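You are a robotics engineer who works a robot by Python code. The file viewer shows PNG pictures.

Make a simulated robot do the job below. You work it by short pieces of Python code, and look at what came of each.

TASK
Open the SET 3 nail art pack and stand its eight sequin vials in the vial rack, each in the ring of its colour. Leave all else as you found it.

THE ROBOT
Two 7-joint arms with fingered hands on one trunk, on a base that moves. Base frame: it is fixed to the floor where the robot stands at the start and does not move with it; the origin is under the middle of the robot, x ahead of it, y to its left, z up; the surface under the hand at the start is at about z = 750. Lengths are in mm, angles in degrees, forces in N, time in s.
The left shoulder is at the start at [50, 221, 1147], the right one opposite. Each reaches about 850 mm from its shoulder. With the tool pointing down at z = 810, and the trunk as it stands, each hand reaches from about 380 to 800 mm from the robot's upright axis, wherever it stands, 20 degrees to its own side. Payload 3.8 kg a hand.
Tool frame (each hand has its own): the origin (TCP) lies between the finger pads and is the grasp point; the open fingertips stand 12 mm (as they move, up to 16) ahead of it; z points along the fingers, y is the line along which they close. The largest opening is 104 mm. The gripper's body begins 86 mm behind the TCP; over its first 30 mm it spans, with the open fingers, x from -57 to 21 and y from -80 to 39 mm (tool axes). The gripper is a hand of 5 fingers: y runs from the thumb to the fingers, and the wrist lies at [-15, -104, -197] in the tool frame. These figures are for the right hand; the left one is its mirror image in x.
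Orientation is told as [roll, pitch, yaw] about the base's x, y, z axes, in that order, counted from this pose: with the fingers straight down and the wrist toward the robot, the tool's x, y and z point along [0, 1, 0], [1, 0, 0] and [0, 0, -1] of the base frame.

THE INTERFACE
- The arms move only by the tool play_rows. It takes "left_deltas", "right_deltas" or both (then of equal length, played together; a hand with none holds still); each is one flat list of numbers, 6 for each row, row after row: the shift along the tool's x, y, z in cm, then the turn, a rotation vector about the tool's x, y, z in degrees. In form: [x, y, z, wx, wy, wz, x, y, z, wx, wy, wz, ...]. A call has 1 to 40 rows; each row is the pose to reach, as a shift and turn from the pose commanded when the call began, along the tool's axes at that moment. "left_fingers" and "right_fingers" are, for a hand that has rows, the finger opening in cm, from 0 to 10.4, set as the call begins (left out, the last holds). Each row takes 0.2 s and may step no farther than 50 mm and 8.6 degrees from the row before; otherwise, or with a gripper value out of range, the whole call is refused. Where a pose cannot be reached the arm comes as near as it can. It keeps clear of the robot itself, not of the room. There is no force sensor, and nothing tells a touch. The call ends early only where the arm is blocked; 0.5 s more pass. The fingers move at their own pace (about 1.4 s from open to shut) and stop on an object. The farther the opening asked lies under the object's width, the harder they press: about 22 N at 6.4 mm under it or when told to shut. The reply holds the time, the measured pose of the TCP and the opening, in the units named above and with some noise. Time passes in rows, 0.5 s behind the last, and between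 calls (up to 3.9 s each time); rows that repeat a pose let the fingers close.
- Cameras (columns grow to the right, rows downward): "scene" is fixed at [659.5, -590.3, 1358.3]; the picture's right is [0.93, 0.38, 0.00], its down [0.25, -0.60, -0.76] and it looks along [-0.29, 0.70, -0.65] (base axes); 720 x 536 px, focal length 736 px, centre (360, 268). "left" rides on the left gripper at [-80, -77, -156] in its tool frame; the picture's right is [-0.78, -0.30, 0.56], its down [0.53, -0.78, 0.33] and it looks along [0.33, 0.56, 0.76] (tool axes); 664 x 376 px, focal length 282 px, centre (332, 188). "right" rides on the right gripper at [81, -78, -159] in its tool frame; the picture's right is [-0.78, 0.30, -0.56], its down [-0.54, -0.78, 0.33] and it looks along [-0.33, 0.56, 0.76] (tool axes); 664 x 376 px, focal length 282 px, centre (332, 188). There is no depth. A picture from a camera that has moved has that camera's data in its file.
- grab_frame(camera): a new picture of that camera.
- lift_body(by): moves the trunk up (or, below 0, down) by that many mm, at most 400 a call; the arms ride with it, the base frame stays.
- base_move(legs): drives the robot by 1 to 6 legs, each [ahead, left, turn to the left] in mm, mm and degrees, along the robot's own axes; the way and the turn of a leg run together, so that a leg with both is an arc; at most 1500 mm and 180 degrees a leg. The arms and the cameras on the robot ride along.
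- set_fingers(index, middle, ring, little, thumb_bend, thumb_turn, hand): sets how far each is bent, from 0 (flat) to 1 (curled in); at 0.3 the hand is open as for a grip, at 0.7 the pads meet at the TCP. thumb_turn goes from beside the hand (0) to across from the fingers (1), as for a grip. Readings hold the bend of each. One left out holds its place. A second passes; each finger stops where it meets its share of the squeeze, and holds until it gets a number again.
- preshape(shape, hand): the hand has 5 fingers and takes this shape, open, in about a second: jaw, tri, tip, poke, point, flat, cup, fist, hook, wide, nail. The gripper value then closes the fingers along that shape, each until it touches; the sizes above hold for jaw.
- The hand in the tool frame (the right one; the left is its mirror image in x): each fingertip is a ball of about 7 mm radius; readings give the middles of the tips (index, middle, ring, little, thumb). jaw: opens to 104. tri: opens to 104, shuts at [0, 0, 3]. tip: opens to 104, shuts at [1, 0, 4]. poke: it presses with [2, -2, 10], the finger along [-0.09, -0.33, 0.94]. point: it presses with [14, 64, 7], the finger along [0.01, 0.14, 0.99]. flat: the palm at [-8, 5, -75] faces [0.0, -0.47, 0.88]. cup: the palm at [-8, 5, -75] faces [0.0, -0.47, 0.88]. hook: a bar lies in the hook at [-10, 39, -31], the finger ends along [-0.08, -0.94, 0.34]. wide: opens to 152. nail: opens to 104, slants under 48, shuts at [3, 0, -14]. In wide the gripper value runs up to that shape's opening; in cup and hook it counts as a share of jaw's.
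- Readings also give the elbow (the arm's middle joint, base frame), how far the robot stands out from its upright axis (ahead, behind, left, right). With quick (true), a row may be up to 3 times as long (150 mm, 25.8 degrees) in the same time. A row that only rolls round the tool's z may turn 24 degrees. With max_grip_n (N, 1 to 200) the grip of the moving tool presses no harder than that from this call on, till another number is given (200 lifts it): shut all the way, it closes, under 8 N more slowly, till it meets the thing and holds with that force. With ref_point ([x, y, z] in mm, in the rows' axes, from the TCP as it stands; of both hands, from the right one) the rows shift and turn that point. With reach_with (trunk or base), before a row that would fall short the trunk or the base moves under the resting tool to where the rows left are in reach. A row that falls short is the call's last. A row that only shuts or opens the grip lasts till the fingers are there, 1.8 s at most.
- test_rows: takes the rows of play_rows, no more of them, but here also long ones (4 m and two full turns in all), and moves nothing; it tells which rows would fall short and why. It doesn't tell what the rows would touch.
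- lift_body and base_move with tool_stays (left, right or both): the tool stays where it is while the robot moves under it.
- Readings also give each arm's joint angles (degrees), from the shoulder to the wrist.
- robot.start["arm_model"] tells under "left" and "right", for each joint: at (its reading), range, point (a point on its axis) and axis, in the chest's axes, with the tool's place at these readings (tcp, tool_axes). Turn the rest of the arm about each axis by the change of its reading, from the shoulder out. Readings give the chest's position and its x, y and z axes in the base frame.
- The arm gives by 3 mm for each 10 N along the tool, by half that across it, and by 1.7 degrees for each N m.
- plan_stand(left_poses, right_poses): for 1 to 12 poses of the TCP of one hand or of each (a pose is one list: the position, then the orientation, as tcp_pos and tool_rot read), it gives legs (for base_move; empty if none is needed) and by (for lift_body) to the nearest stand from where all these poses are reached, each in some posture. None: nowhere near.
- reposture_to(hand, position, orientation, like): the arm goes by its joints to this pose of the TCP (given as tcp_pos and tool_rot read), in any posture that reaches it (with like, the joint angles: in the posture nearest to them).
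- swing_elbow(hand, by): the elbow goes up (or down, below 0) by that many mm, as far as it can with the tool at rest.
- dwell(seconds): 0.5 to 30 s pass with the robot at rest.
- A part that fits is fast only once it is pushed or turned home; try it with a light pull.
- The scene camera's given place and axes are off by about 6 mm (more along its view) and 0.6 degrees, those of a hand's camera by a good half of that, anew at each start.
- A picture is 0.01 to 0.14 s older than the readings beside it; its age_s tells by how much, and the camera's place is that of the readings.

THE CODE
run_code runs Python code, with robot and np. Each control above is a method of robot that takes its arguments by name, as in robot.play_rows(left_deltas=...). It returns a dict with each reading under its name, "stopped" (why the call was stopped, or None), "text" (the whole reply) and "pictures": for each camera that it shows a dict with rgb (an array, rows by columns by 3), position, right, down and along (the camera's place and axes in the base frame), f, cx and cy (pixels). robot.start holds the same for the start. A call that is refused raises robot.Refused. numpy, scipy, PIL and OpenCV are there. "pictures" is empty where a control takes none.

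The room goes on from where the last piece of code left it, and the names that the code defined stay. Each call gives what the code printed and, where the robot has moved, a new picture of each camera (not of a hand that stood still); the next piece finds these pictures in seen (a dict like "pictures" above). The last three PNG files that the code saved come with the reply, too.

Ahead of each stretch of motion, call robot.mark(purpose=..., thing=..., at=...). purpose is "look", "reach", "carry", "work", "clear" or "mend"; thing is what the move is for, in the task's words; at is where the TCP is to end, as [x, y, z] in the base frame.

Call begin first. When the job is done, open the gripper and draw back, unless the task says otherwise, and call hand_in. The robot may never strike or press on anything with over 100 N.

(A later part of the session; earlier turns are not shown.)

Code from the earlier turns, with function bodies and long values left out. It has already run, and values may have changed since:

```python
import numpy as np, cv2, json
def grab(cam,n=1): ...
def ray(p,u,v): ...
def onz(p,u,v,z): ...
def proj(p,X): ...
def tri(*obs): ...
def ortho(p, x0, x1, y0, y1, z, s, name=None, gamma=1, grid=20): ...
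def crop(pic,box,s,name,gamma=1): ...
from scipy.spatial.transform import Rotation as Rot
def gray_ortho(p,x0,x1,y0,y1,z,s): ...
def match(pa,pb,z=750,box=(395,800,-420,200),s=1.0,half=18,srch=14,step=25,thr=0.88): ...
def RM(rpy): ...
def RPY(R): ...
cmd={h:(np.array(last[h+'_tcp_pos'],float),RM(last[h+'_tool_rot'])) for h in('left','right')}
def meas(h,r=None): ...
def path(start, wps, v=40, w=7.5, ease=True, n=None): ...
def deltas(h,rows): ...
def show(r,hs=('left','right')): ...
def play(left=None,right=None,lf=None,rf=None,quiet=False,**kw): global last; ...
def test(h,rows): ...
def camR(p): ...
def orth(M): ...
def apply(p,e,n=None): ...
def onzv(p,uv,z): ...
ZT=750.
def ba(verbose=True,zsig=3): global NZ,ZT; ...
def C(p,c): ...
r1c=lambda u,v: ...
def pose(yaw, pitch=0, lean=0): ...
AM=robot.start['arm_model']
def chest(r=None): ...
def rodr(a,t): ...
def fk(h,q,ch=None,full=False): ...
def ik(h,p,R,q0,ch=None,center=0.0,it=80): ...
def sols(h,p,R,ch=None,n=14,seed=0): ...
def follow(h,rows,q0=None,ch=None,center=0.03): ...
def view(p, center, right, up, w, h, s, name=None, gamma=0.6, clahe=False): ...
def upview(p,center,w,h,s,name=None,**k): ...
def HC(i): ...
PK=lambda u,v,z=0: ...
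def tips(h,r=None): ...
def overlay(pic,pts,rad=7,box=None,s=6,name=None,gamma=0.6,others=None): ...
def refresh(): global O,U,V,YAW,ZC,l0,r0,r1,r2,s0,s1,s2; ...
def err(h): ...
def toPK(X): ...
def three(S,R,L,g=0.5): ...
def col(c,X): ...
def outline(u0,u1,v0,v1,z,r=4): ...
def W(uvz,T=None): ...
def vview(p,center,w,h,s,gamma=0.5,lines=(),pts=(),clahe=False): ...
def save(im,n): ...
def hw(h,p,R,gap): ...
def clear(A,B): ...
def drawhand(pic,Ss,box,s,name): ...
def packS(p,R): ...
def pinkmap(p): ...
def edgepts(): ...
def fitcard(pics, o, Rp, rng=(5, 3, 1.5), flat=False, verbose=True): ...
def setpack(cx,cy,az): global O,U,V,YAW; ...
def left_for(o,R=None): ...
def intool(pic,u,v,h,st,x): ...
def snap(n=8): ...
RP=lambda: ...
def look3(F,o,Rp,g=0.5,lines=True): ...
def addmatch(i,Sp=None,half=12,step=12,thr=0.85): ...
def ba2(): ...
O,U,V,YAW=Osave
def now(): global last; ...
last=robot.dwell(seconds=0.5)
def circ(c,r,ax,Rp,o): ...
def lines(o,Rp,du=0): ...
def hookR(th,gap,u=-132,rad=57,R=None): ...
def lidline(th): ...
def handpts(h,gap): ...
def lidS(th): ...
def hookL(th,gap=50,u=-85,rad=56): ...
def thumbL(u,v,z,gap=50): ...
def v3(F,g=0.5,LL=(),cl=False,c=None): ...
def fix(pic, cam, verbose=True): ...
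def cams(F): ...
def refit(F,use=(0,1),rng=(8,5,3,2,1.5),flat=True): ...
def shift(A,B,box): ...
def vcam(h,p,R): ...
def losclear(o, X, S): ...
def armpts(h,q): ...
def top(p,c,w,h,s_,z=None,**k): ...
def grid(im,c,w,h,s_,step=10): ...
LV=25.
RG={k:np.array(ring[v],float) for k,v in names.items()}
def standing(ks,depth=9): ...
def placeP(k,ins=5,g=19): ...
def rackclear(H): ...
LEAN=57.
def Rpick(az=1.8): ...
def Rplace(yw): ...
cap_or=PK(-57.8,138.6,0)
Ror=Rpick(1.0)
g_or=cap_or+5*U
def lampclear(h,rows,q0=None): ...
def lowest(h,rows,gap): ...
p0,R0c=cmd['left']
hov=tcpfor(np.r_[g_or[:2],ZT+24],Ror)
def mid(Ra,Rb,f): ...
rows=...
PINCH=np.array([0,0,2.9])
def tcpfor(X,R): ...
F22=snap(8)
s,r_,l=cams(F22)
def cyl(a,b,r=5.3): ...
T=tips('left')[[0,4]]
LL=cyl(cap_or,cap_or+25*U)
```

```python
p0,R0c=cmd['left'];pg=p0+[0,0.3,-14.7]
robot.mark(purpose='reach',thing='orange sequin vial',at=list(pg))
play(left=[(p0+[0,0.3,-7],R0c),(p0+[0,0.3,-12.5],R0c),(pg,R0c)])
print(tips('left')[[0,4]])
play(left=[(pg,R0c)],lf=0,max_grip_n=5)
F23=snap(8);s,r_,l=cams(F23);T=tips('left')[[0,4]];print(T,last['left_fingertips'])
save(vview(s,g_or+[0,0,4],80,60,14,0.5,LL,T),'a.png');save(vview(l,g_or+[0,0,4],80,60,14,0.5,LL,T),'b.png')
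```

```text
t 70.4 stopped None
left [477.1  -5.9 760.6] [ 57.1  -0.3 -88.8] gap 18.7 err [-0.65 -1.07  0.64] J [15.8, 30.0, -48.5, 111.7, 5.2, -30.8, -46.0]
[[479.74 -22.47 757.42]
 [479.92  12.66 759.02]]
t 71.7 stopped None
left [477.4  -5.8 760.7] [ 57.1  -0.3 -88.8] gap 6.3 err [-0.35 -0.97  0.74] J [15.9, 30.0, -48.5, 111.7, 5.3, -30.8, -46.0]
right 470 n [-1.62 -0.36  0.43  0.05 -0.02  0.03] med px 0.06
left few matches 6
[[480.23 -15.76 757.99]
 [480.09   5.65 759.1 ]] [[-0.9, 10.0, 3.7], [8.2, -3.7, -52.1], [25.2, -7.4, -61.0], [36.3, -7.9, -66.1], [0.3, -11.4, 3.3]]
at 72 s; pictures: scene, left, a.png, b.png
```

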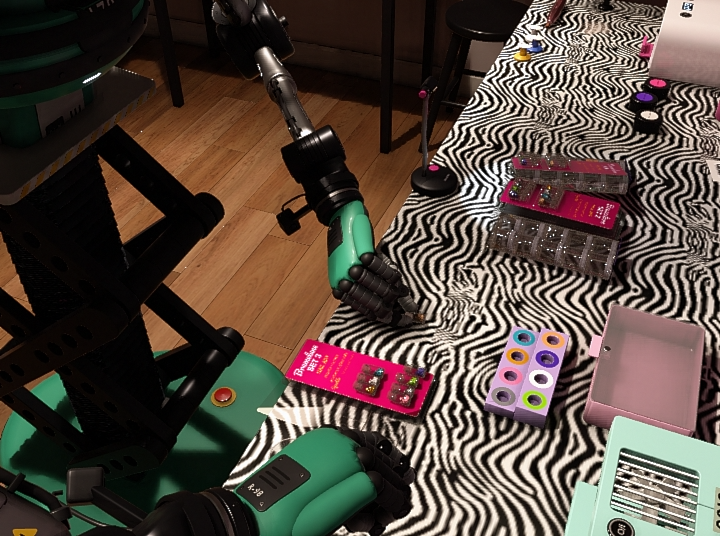

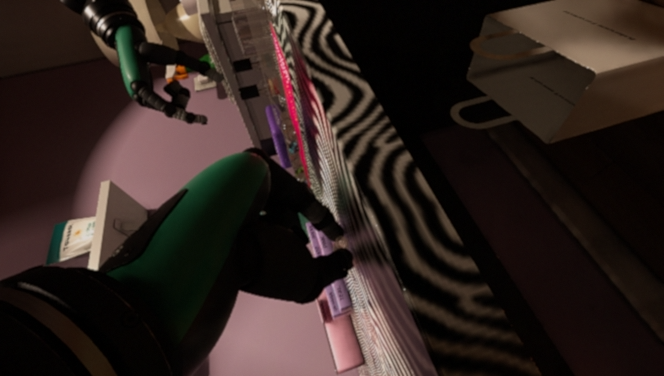

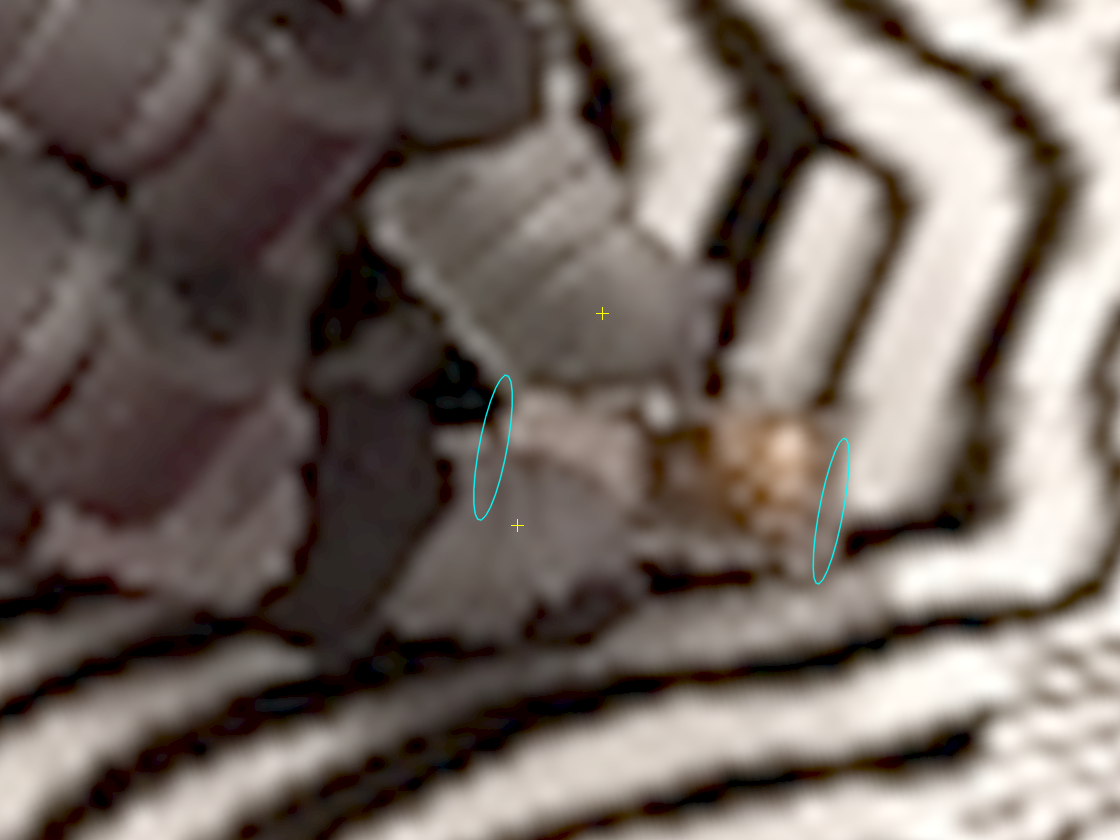

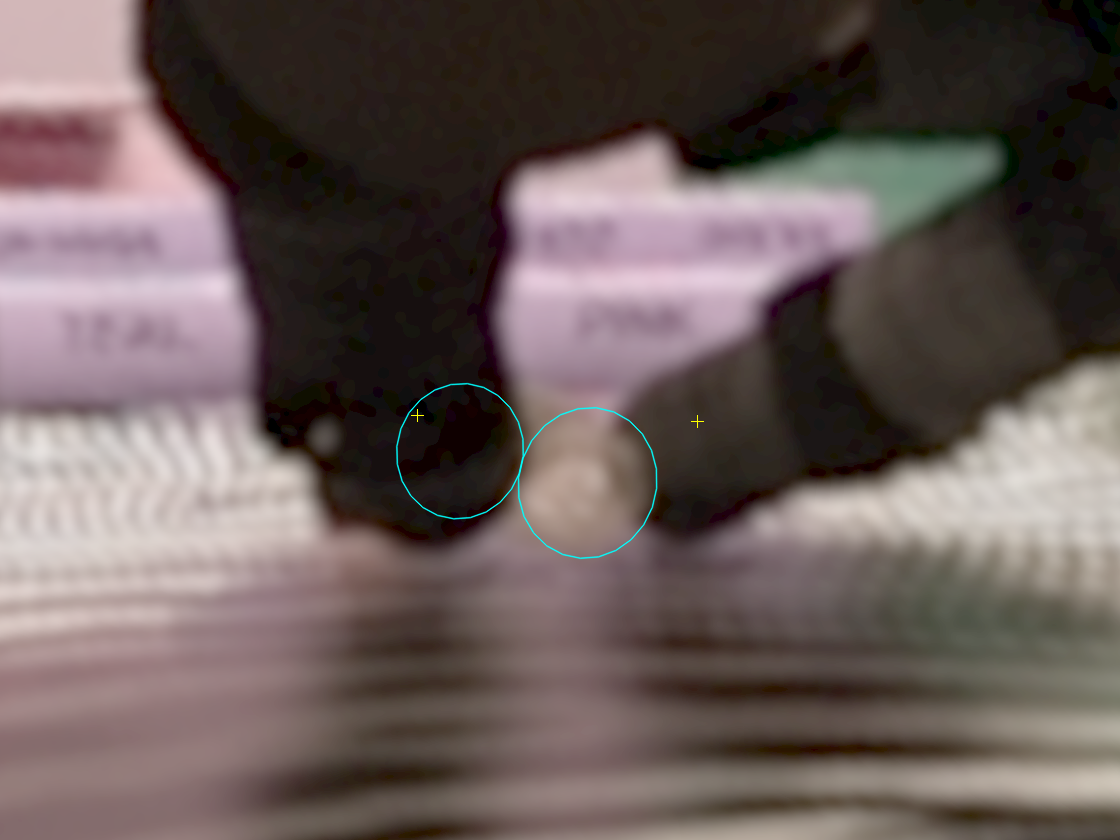

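```python
p0,R0c=cmd['left']
robot.mark(purpose='carry',thing='orange sequin vial',at=list(p0+[0,0,30]))
play(left=[(p0+[0,0,z],R0c) for z in(3,10,20,30)])
F24=snap(8);s,r_,l=cams(F24);T=tips('left')[[0,4]];print(T,last['left_fingertips'])
LL2=[x+[0,0,30] for x in LL];c=g_or+[0,0,34]
save(vview(s,c,80,60,14,0.5,LL2,T),'a.png');save(vview(l,c,80,60,14,0.5,LL2,T),'b.png');save(vview(r_,c,80,60,14,0.5,LL2,T),'c.png')
```

```text
t 72.9 stopped None
left [477.1  -4.7 790.3] [ 57.1  -0.3 -88.8] gap 6.6 err [-0.65  0.13  0.34] J [17.6, 31.2, -48.1, 116.3, 7.3, -35.5, -45.8]
right 467 n [-1.49 -0.39  0.26  0.06 -0.02  0.03] med px 0.05
left 48 n [ 0.2   0.76 -0.51 -0.   -0.02 -0.  ] med px 0.14
[[479.93 -14.66 787.59]
 [479.79   6.75 788.7 ]] [[-0.9, 10.0, 3.7], [7.5, -2.6, -52.7], [25.2, -5.9, -60.4], [35.9, -7.4, -67.0], [0.3, -11.4, 3.3]]
at 73 s; pictures: scene, left, a.png, b.png, c.png
```

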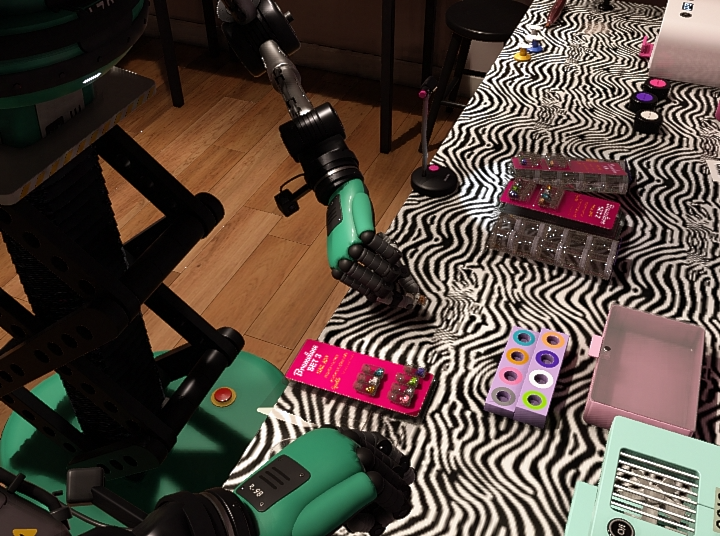

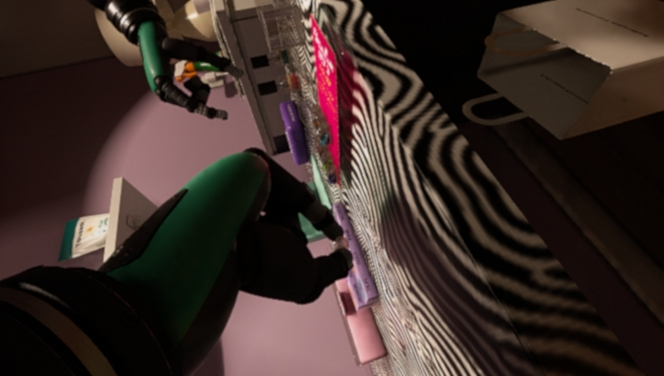

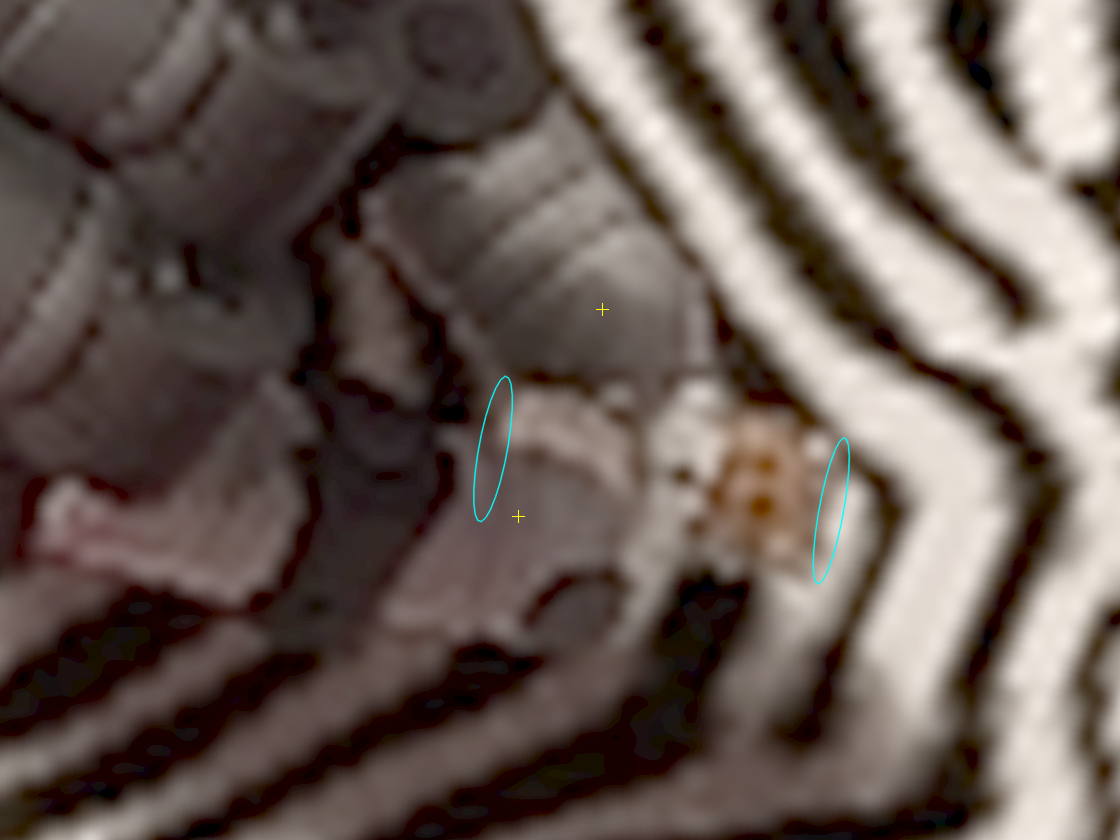

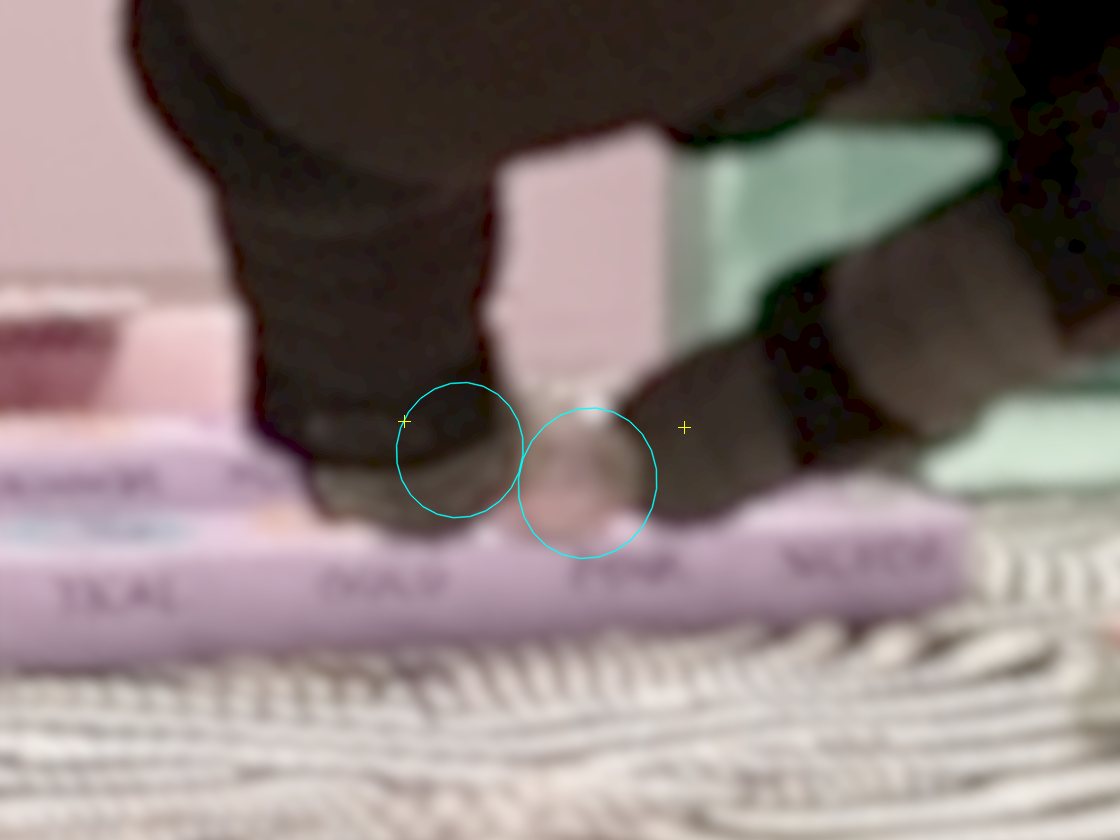

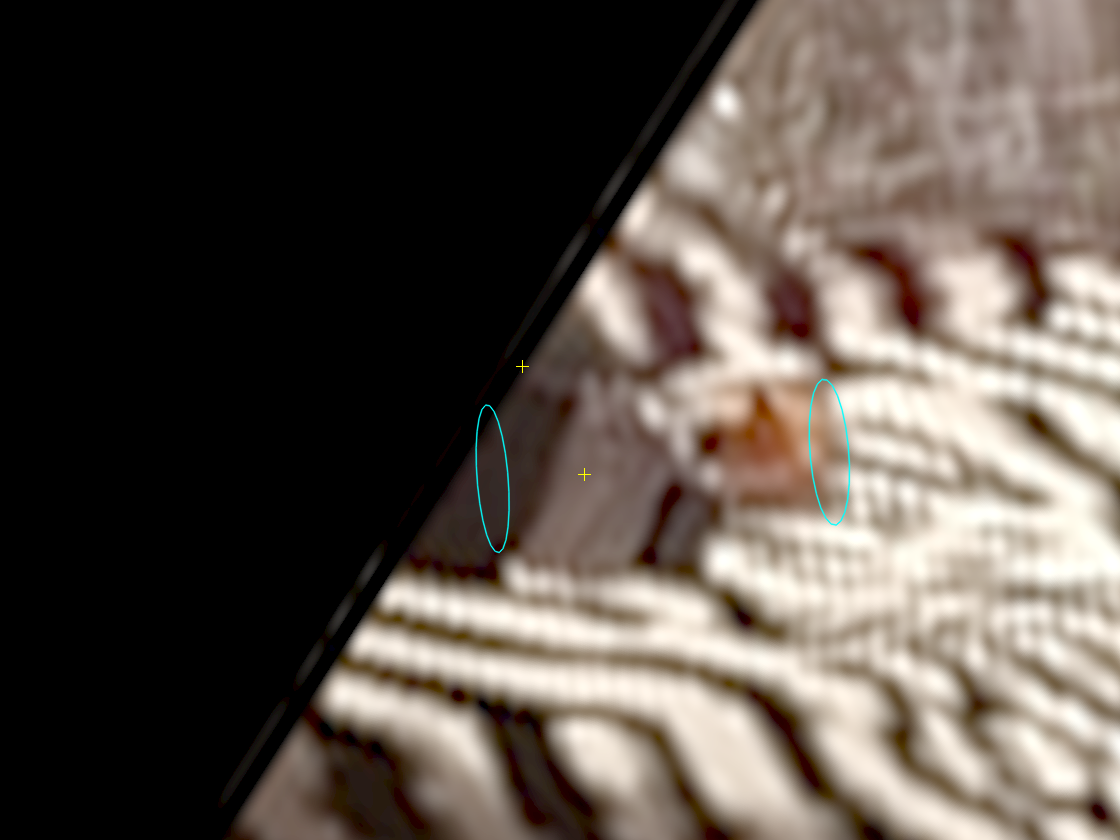

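```python
pm,Rm=meas('left')
def inhand(cap,ax,p,R): return dict(cap=R.T@(np.array(cap)-p),ax=R.T@(np.array(ax)/np.linalg.norm(ax)))
IH=inhand(cap_or+[0,0.6,30.5],[np.cos(np.radians(3)),np.sin(np.radians(3)),0.02],pm,Rm);print(IH)
def alignR(a,b):
    v=np.cross(a,b);s_=np.linalg.norm(v);return Rot.from_rotvec(v/max(s_,1e-9)*np.arctan2(s_,a@b)).as_matrix()
def placepose(IH,k,yw,h):
    R=Rplace(yw);R=alignR(R@IH['ax'],np.array([0,0,-1.]))@R
    return RG[k]+[0,0,h]-R@(IH['cap']+LV*IH['ax']),R
def vialnow(IH,r=None):
    p,R=meas('left',r);return p+R@IH['cap'],p+R@(IH['cap']+LV*IH['ax'])
def carry(start,end,rise=35,n=None,w=8.2,lift=0):
    (p0,Ra),(p1,Rb)=start,end
    rv=Rot.from_matrix(Ra.T@Rb).as_rotvec();ang=np.degrees(np.linalg.norm(rv))
    n=n or int(np.ceil(max(ang/w,np.linalg.norm(p1-p0)/30)))+2
    st=np.ones(n);st[0]=0.5;st[-1]=0.0;st[-2]=0.6;fr=np.cumsum(st)/st.sum()
    while np.diff(np.r_[0,fr]).max()*ang>8.5:
        n+=1;st=np.ones(n);st[0]=0.5;st[-1]=0.0;st[-2]=0.6;fr=np.cumsum(st)/st.sum()
    out=[]
    for i in range(n):
        t=(i+1)/n;f=np.clip((t-lift)/(0.9-lift),0,1);f=f*f*(3-2*f)
        p=p0+(p1-p0)*f;p[2]=p0[2]+(p1[2]-p0[2])*t+rise*np.sin(np.pi*t)**0.8
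        out.append((p,Ra@Rot.from_rotvec(rv*fr[i]).as_matrix()))
    return out
tg=placepose(IH,'orange',-10,7)
rows=carry(cmd['left'],tg,rise=28)
print(len(rows),lampclear('left',rows),lowest('left',rows,8),tg[0]);test('left',rows);print(follow('left',rows))
```

```text
{'cap': array([-5.59, -0.12,  1.33]), 'ax': array([ 0.56, -0.03,  0.83])}
16 13 [39, 44, 49, 53, 56, 58, 60, 61, 62, 62, 61, 59, 57, 54, 50, 43] [645.98   4.96 802.82]
every row is in reach
left fingertips at the last pose, as now bent (base frame): [[656.0, 0.0, 801.0], [648.0, 42.0, 842.0], [648.0, 60.0, 838.0], [650.0, 73.0, 838.0], [635.0, 5.0, 800.0]]
(array([ 44.11,   5.32, -21.49,  67.29,  42.46, -56.01,  13.1 ]), np.float64(6.200712438575064e-13), np.float64(26.75254060593953))
at 73 s; pictures: scene
```

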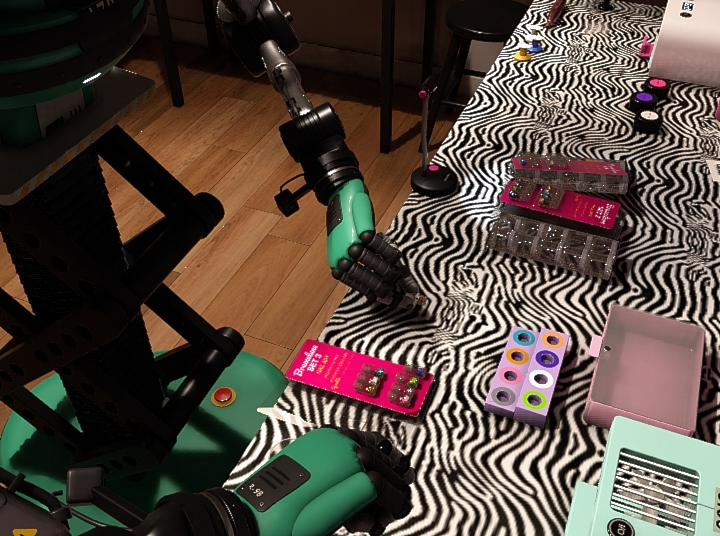

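```python
def armtrace(h,rows,q0=None,center=0.03):
    q=np.array(q0 if q0 is not None else last[h+'_joint angles'],float)
    Lp=np.array([[410,260,z,15] for z in range(760,910,20)],float);o=[]
    for p,R in rows:
        q,e,pts=ik(h,p,R,q,None,center=center,it=30);o.append((round(clear(armpts(h,q),Lp)),round(clear(hw(h,p,R,10),Lp)),pts[3].round(),pts[5].round()))
    return o
for o in armtrace('left',rows): print(o)
print(last['left_elbow'] if 'left_elbow' in last else [k for k in last])
s=cams(F24)[0]
crop(s,(330,50,480,220),6,'a.png',0.6)
print(onz(s,432,182,ZT+10),[ (z,onz(s,424,93,z).round(),onz(s,431,80,z).round()) for z in(860,880,900,920)])
```

```text
(106, 124, array([116., 351., 892.]), array([323.,  96., 921.]))
(102, 122, array([119., 341., 888.]), array([333.,  95., 934.]))
(95, 119, array([125., 330., 885.]), array([348.,  95., 945.]))
(86, 116, array([134., 318., 883.]), array([366.,  96., 955.]))
(77, 113, array([145., 306., 882.]), array([386.,  98., 963.]))
(68, 112, array([157., 294., 883.]), array([409., 100., 970.]))
(59, 112, array([170., 282., 886.]), array([432., 104., 976.]))
(49, 115, array([184., 271., 890.]), array([456., 108., 980.]))
(41, 119, array([198., 262., 896.]), array([479., 113., 982.]))
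(36, 125, array([211., 253., 903.]), array([500., 118., 983.]))
(31, 130, array([222., 246., 910.]), array([520., 124., 981.]))
(26, 135, array([232., 241., 917.]), array([536., 130., 978.]))
(22, 138, array([240., 237., 923.]), array([549., 136., 974.]))
(18, 138, array([244., 234., 926.]), array([557., 141., 968.]))
(15, 136, array([245., 235., 927.]), array([560., 145., 961.]))
(13, 134, array([245., 237., 927.]), array([560., 145., 955.]))
[114.3, 354.3, 891.2]
[424.22 261.91 759.08] [(860, array([385., 328., 860.]), array([382., 370., 860.])), (880, array([396., 291., 880.]), array([393., 332., 880.])), (900, array([407., 255., 900.]), array([404., 293., 900.])), (920, array([417., 218., 920.]), array([415., 255., 920.]))]
at 73 s; pictures: a.png
```

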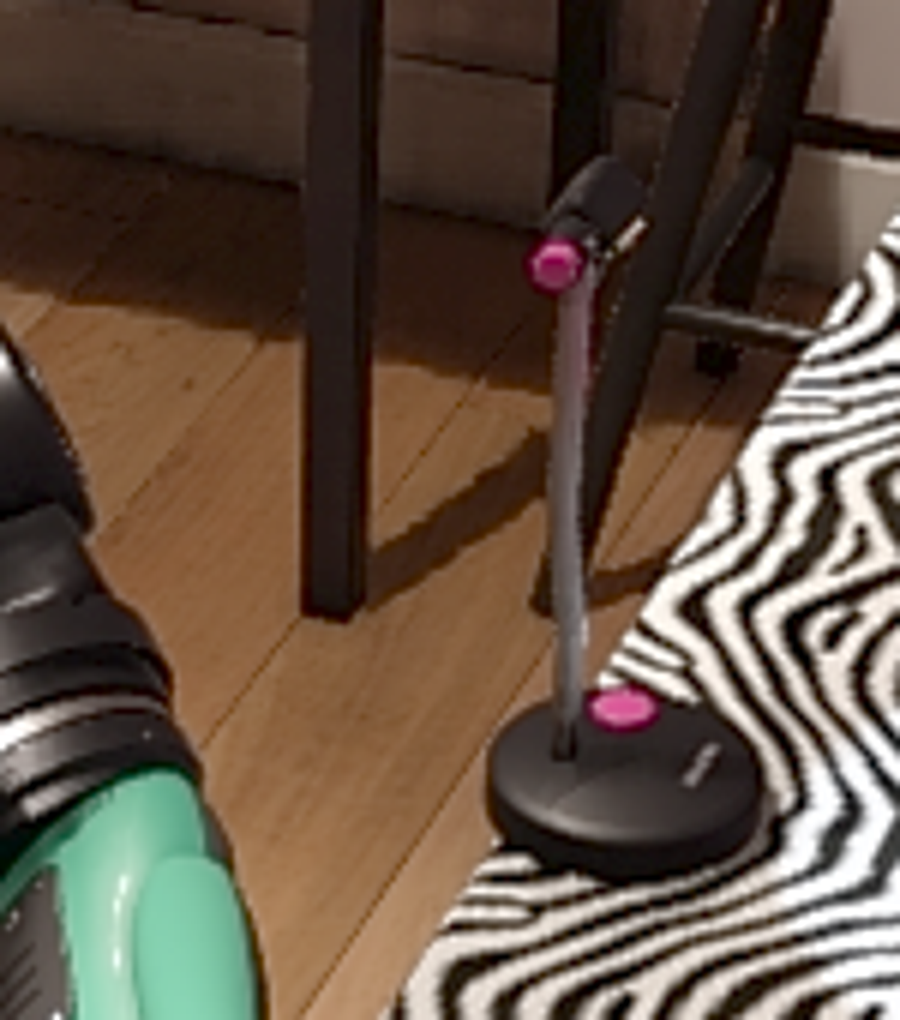

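```python
pp,RR,pts,axs=fk('left',last['left_joint angles'],None,True);sh=pts[1];print(sh,pts[3],pts[5],np.linalg.norm(pts[3]-sh),np.linalg.norm(pts[5]-pts[3]))
Lp=np.array([[410,260,z,12] for z in range(760,905,10)]+[[408,275,905,14],[406,290,905,14]],float)
def elbows(p,R):
    wr=p+R@(RR.T@(pts[5]-pp));a=np.linalg.norm(pts[3]-sh);b=np.linalg.norm(pts[5]-pts[3]);d=wr-sh;D=np.linalg.norm(d);d/=D
    t=(a*a-b*b+D*D)/(2*D);r=np.sqrt(max(a*a-t*t,0));e1=np.array([0,0,-1.]);e1-=d*(e1@d);e1/=np.linalg.norm(e1);e2=np.cross(d,e1)
    if e2[1]<0:e2=-e2
    o=[]
    for an in(0,15,30,45,60,75,90):
        el=sh+d*t+r*(np.cos(np.radians(an))*e1+np.sin(np.radians(an))*e2)
        S=np.array([np.r_[el*(1-f)+wr*f,0] for f in np.linspace(0,1,30)]);o.append(round(clear(S,Lp)))
    return wr.round(),o
for k in('orange','teal','purple','white'):
    for yw in(-10,15,35,48):
        print(k,yw,*elbows(*placepose(IH,k,yw,-4)))
# where the elbow stands now, as an angle
d=(pts[5]-sh);d/=np.linalg.norm(d);e=pts[3]-sh;e-=d*(e@d);e1=np.array([0,0,-1.]);e1-=d*(e1@d);print(np.degrees(np.arccos(e@e1/np.linalg.norm(e)/np.linalg.norm(e1))))
```

```text
[  50.74  220.6  1146.83] [113.44 352.99 892.51] [318.51  95.89 909.89] 293.496244271599 329.3309133505405
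orange -10 [560. 145. 944.] [85, 68, 55, 52, 59, 72, 90]
orange 15 [506.  95. 944.] [123, 103, 84, 71, 69, 79, 97]
orange 35 [482.  42. 944.] [163, 140, 117, 98, 91, 98, 116]
orange 48 [477.   4. 944.] [187, 161, 135, 115, 106, 112, 131]
teal -10 [529. 145. 935.] [85, 67, 52, 44, 48, 60, 77]
teal 15 [475.  96. 935.] [128, 110, 91, 76, 70, 75, 90]
teal 35 [451.  43. 935.] [170, 149, 126, 105, 94, 97, 112]
teal 48 [446.   5. 935.] [195, 170, 143, 120, 107, 110, 127]
purple -10 [559. 115. 944.] [105, 86, 72, 65, 69, 82, 99]
purple 15 [506.  65. 944.] [143, 121, 100, 85, 81, 91, 109]
purple 35 [481.  12. 944.] [181, 156, 131, 111, 103, 110, 129]
purple 48 [476. -26. 944.] [203, 176, 149, 127, 118, 125, 144]
white -10 [558.  85. 944.] [124, 105, 89, 80, 82, 93, 110]
white 15 [505.  35. 944.] [162, 138, 116, 99, 94, 102, 121]
white 35 [481. -18. 944.] [198, 171, 145, 124, 115, 122, 141]
white 48 [475. -56. 944.] [218, 190, 163, 141, 132, 139, 158]
36.523042673653585
at 73 s; pictures: none, as the robot has not moved
```

```python
tg=placepose(IH,'orange',35,7)
rows=carry(cmd['left'],tg,rise=28)
print(len(rows),[min(elbows(p,R)[1]) for p,R in rows],lowest('left',rows,8),tg[0]);test('left',rows);print(follow('left',rows))
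```

```text
20 [127, 128, 128, 127, 125, 121, 118, 114, 111, 108, 105, 101, 99, 97, 96, 95, 95, 95, 95, 93] [38, 42, 46, 49, 51, 54, 56, 57, 59, 59, 60, 60, 60, 59, 58, 56, 55, 52, 49, 43] [641.93   4.2  802.82]
every row is in reach
left fingertips at the last pose, as now bent (base frame): [[652.0, 8.0, 801.0], [618.0, 32.0, 842.0], [605.0, 45.0, 838.0], [597.0, 55.0, 838.0], [634.0, -3.0, 800.0]]
(array([ 31.48,  -5.17, -24.62,  82.8 , -16.73, -60.9 ,  75.1 ]), np.float64(5.640265642265969e-13), np.float64(14.481321529586284))
at 73 s; pictures: scene
```

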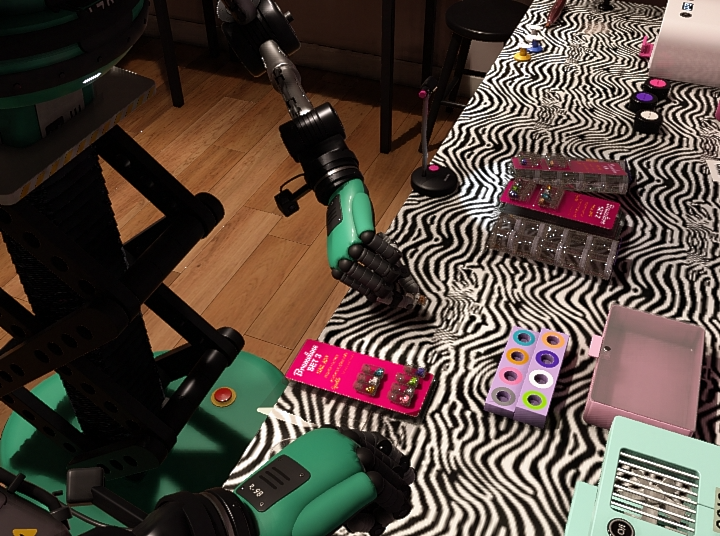

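```python
robot.mark(purpose='carry',thing='orange sequin vial',at=list(tg[0]))
play(left=rows)
def lookplace(IH,k,n=8):
    F=snap(n);s,r_,l=cams(F);a,b=vialnow(IH);print('cap',a,'bottom',b,'rel ring',b-RG[k],'elbow',last['left_elbow'])
    LL=cyl(a,b)+[cyl(RG[k],RG[k]+[0,0,1],6.8)[0]];c=RG[k]+[0,0,12];T=tips('left')[[0,4]]
    for cam,nm in((s,'a.png'),(r_,'b.png'),(l,'c.png')):
        save(np.hstack([vview(cam,c,50,60,13,0.7),vview(cam,c,50,60,13,0.7,LL,T)]),nm)
    return F
F25=lookplace(IH,'orange')
```

```text
t 77.3 stopped None
left [642.5   5.  802.6] [-34.2  -1.8  35.3] gap 6.3 err [ 0.57  0.8  -0.22] J [36.0, 2.7, -33.8, 82.8, -10.8, -62.9, 84.1]
right 455 n [-1.51 -0.4   0.32  0.05 -0.02  0.03] med px 0.05
left 73 n [-0.68 -0.38  0.53 -0.01  0.05  0.02] med px 0.12
cap [645.45   0.51 804.64] bottom [645.49   0.46 779.64] rel ring [0.62 0.76 6.79] elbow [206.0, 219.0, 899.6]
at 77 s; pictures: scene, left, a.png, b.png, c.png
```

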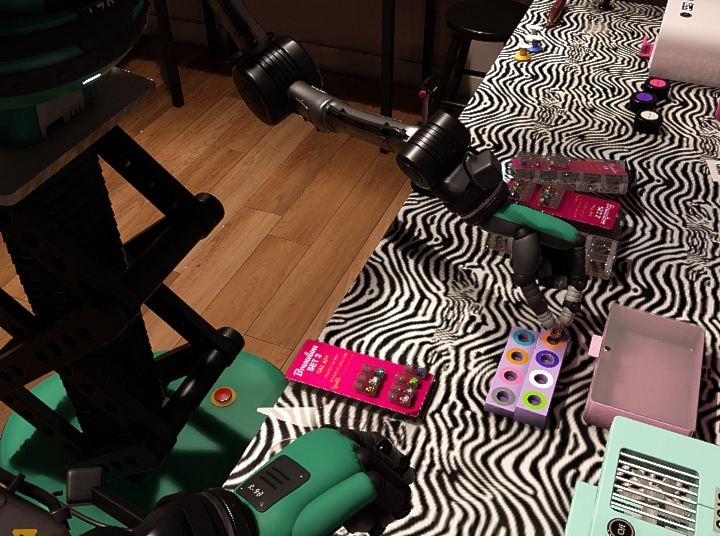

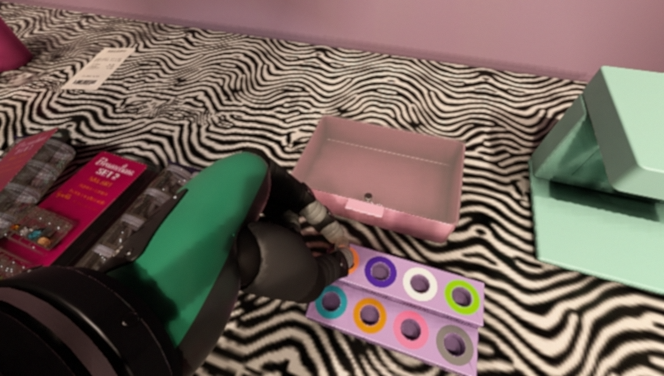

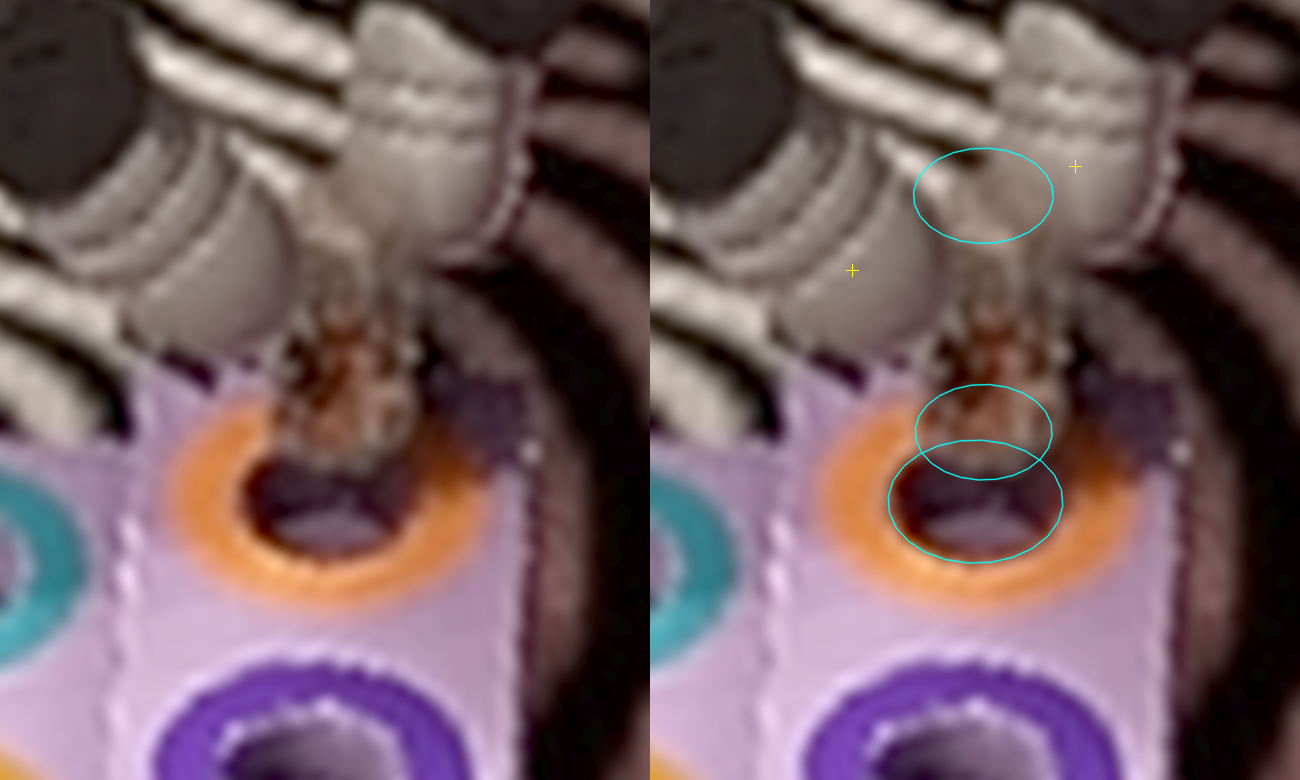

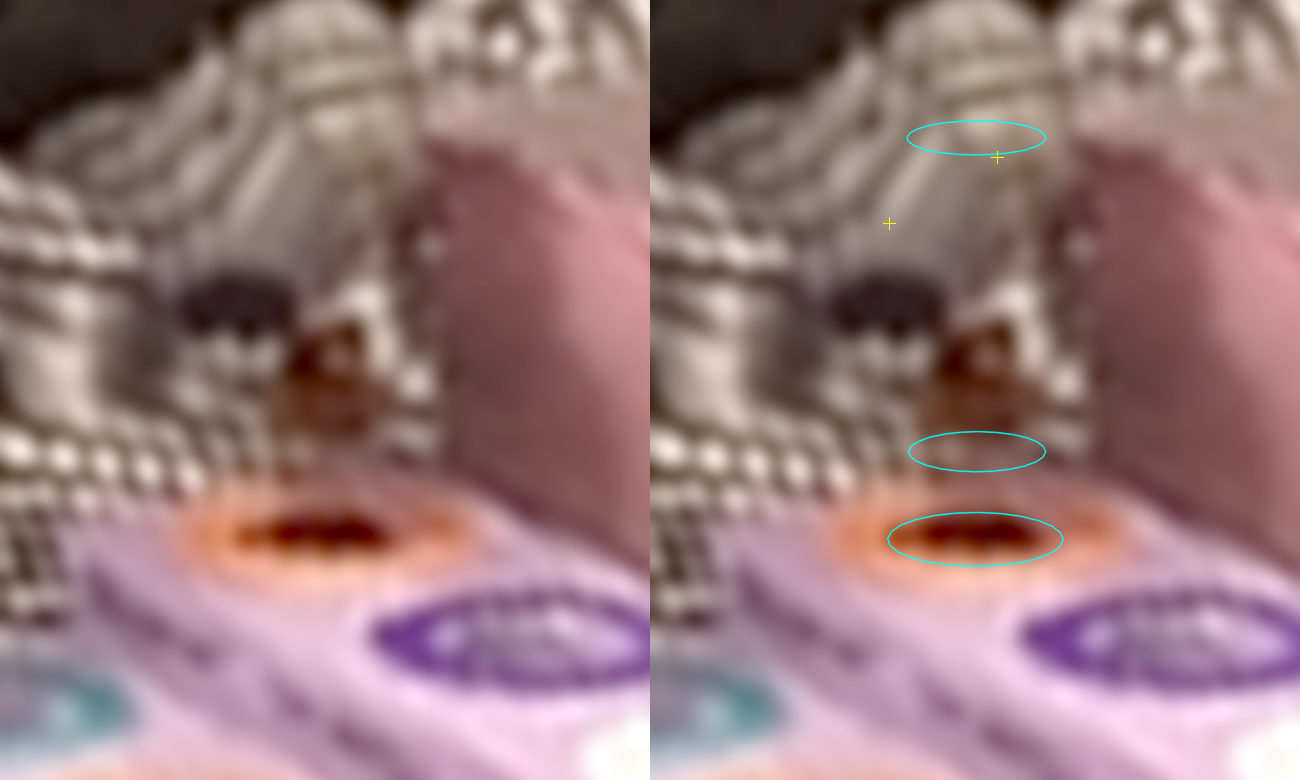

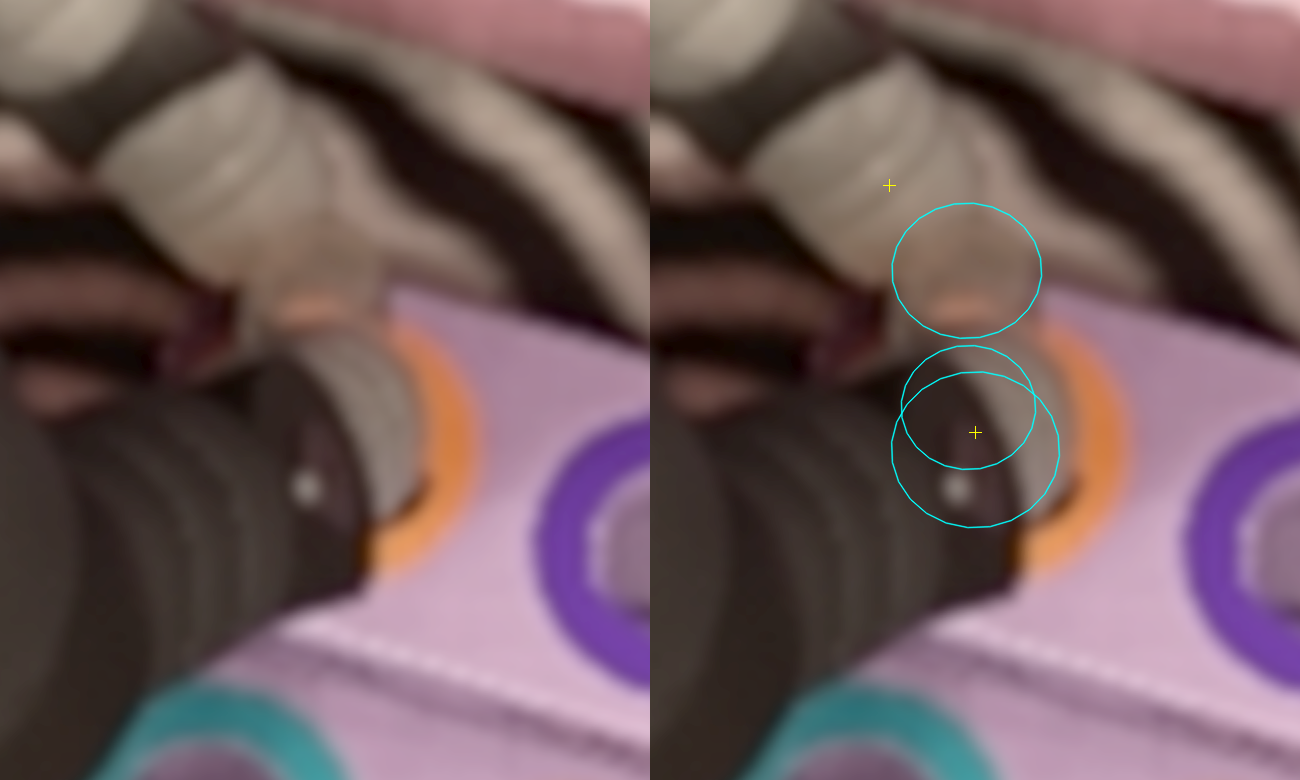

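```python
p0,R0c=cmd['left'];d=np.array([-1.1,-1.3,0])
robot.mark(purpose='carry',thing='orange sequin vial',at=list(p0+d+[0,0,-13.5]))
play(left=[(p0+d+[0,0,-z],R0c) for z in(3,7,11,13.5)])
F26=lookplace(IH,'orange')
```

```text
t 78.9 stopped None
left [640.9   4.3 788.3] [-34.1  -1.8  35.1] gap 8.0 err [ 0.07  1.4  -1.02] J [38.7, 7.1, -40.6, 81.2, -7.9, -61.7, 90.9]
right 458 n [-1.52 -0.36  0.35  0.05 -0.02  0.03] med px 0.05
left 84 n [-0.33 -0.14  0.59 -0.05 -0.02 -0.01] med px 0.09
cap [643.84  -0.21 790.33] bottom [643.85  -0.22 765.33] rel ring [-1.02  0.09 -7.52] elbow [220.7, 237.1, 907.0]
at 79 s; pictures: scene, left, a.png, b.png, c.png
```

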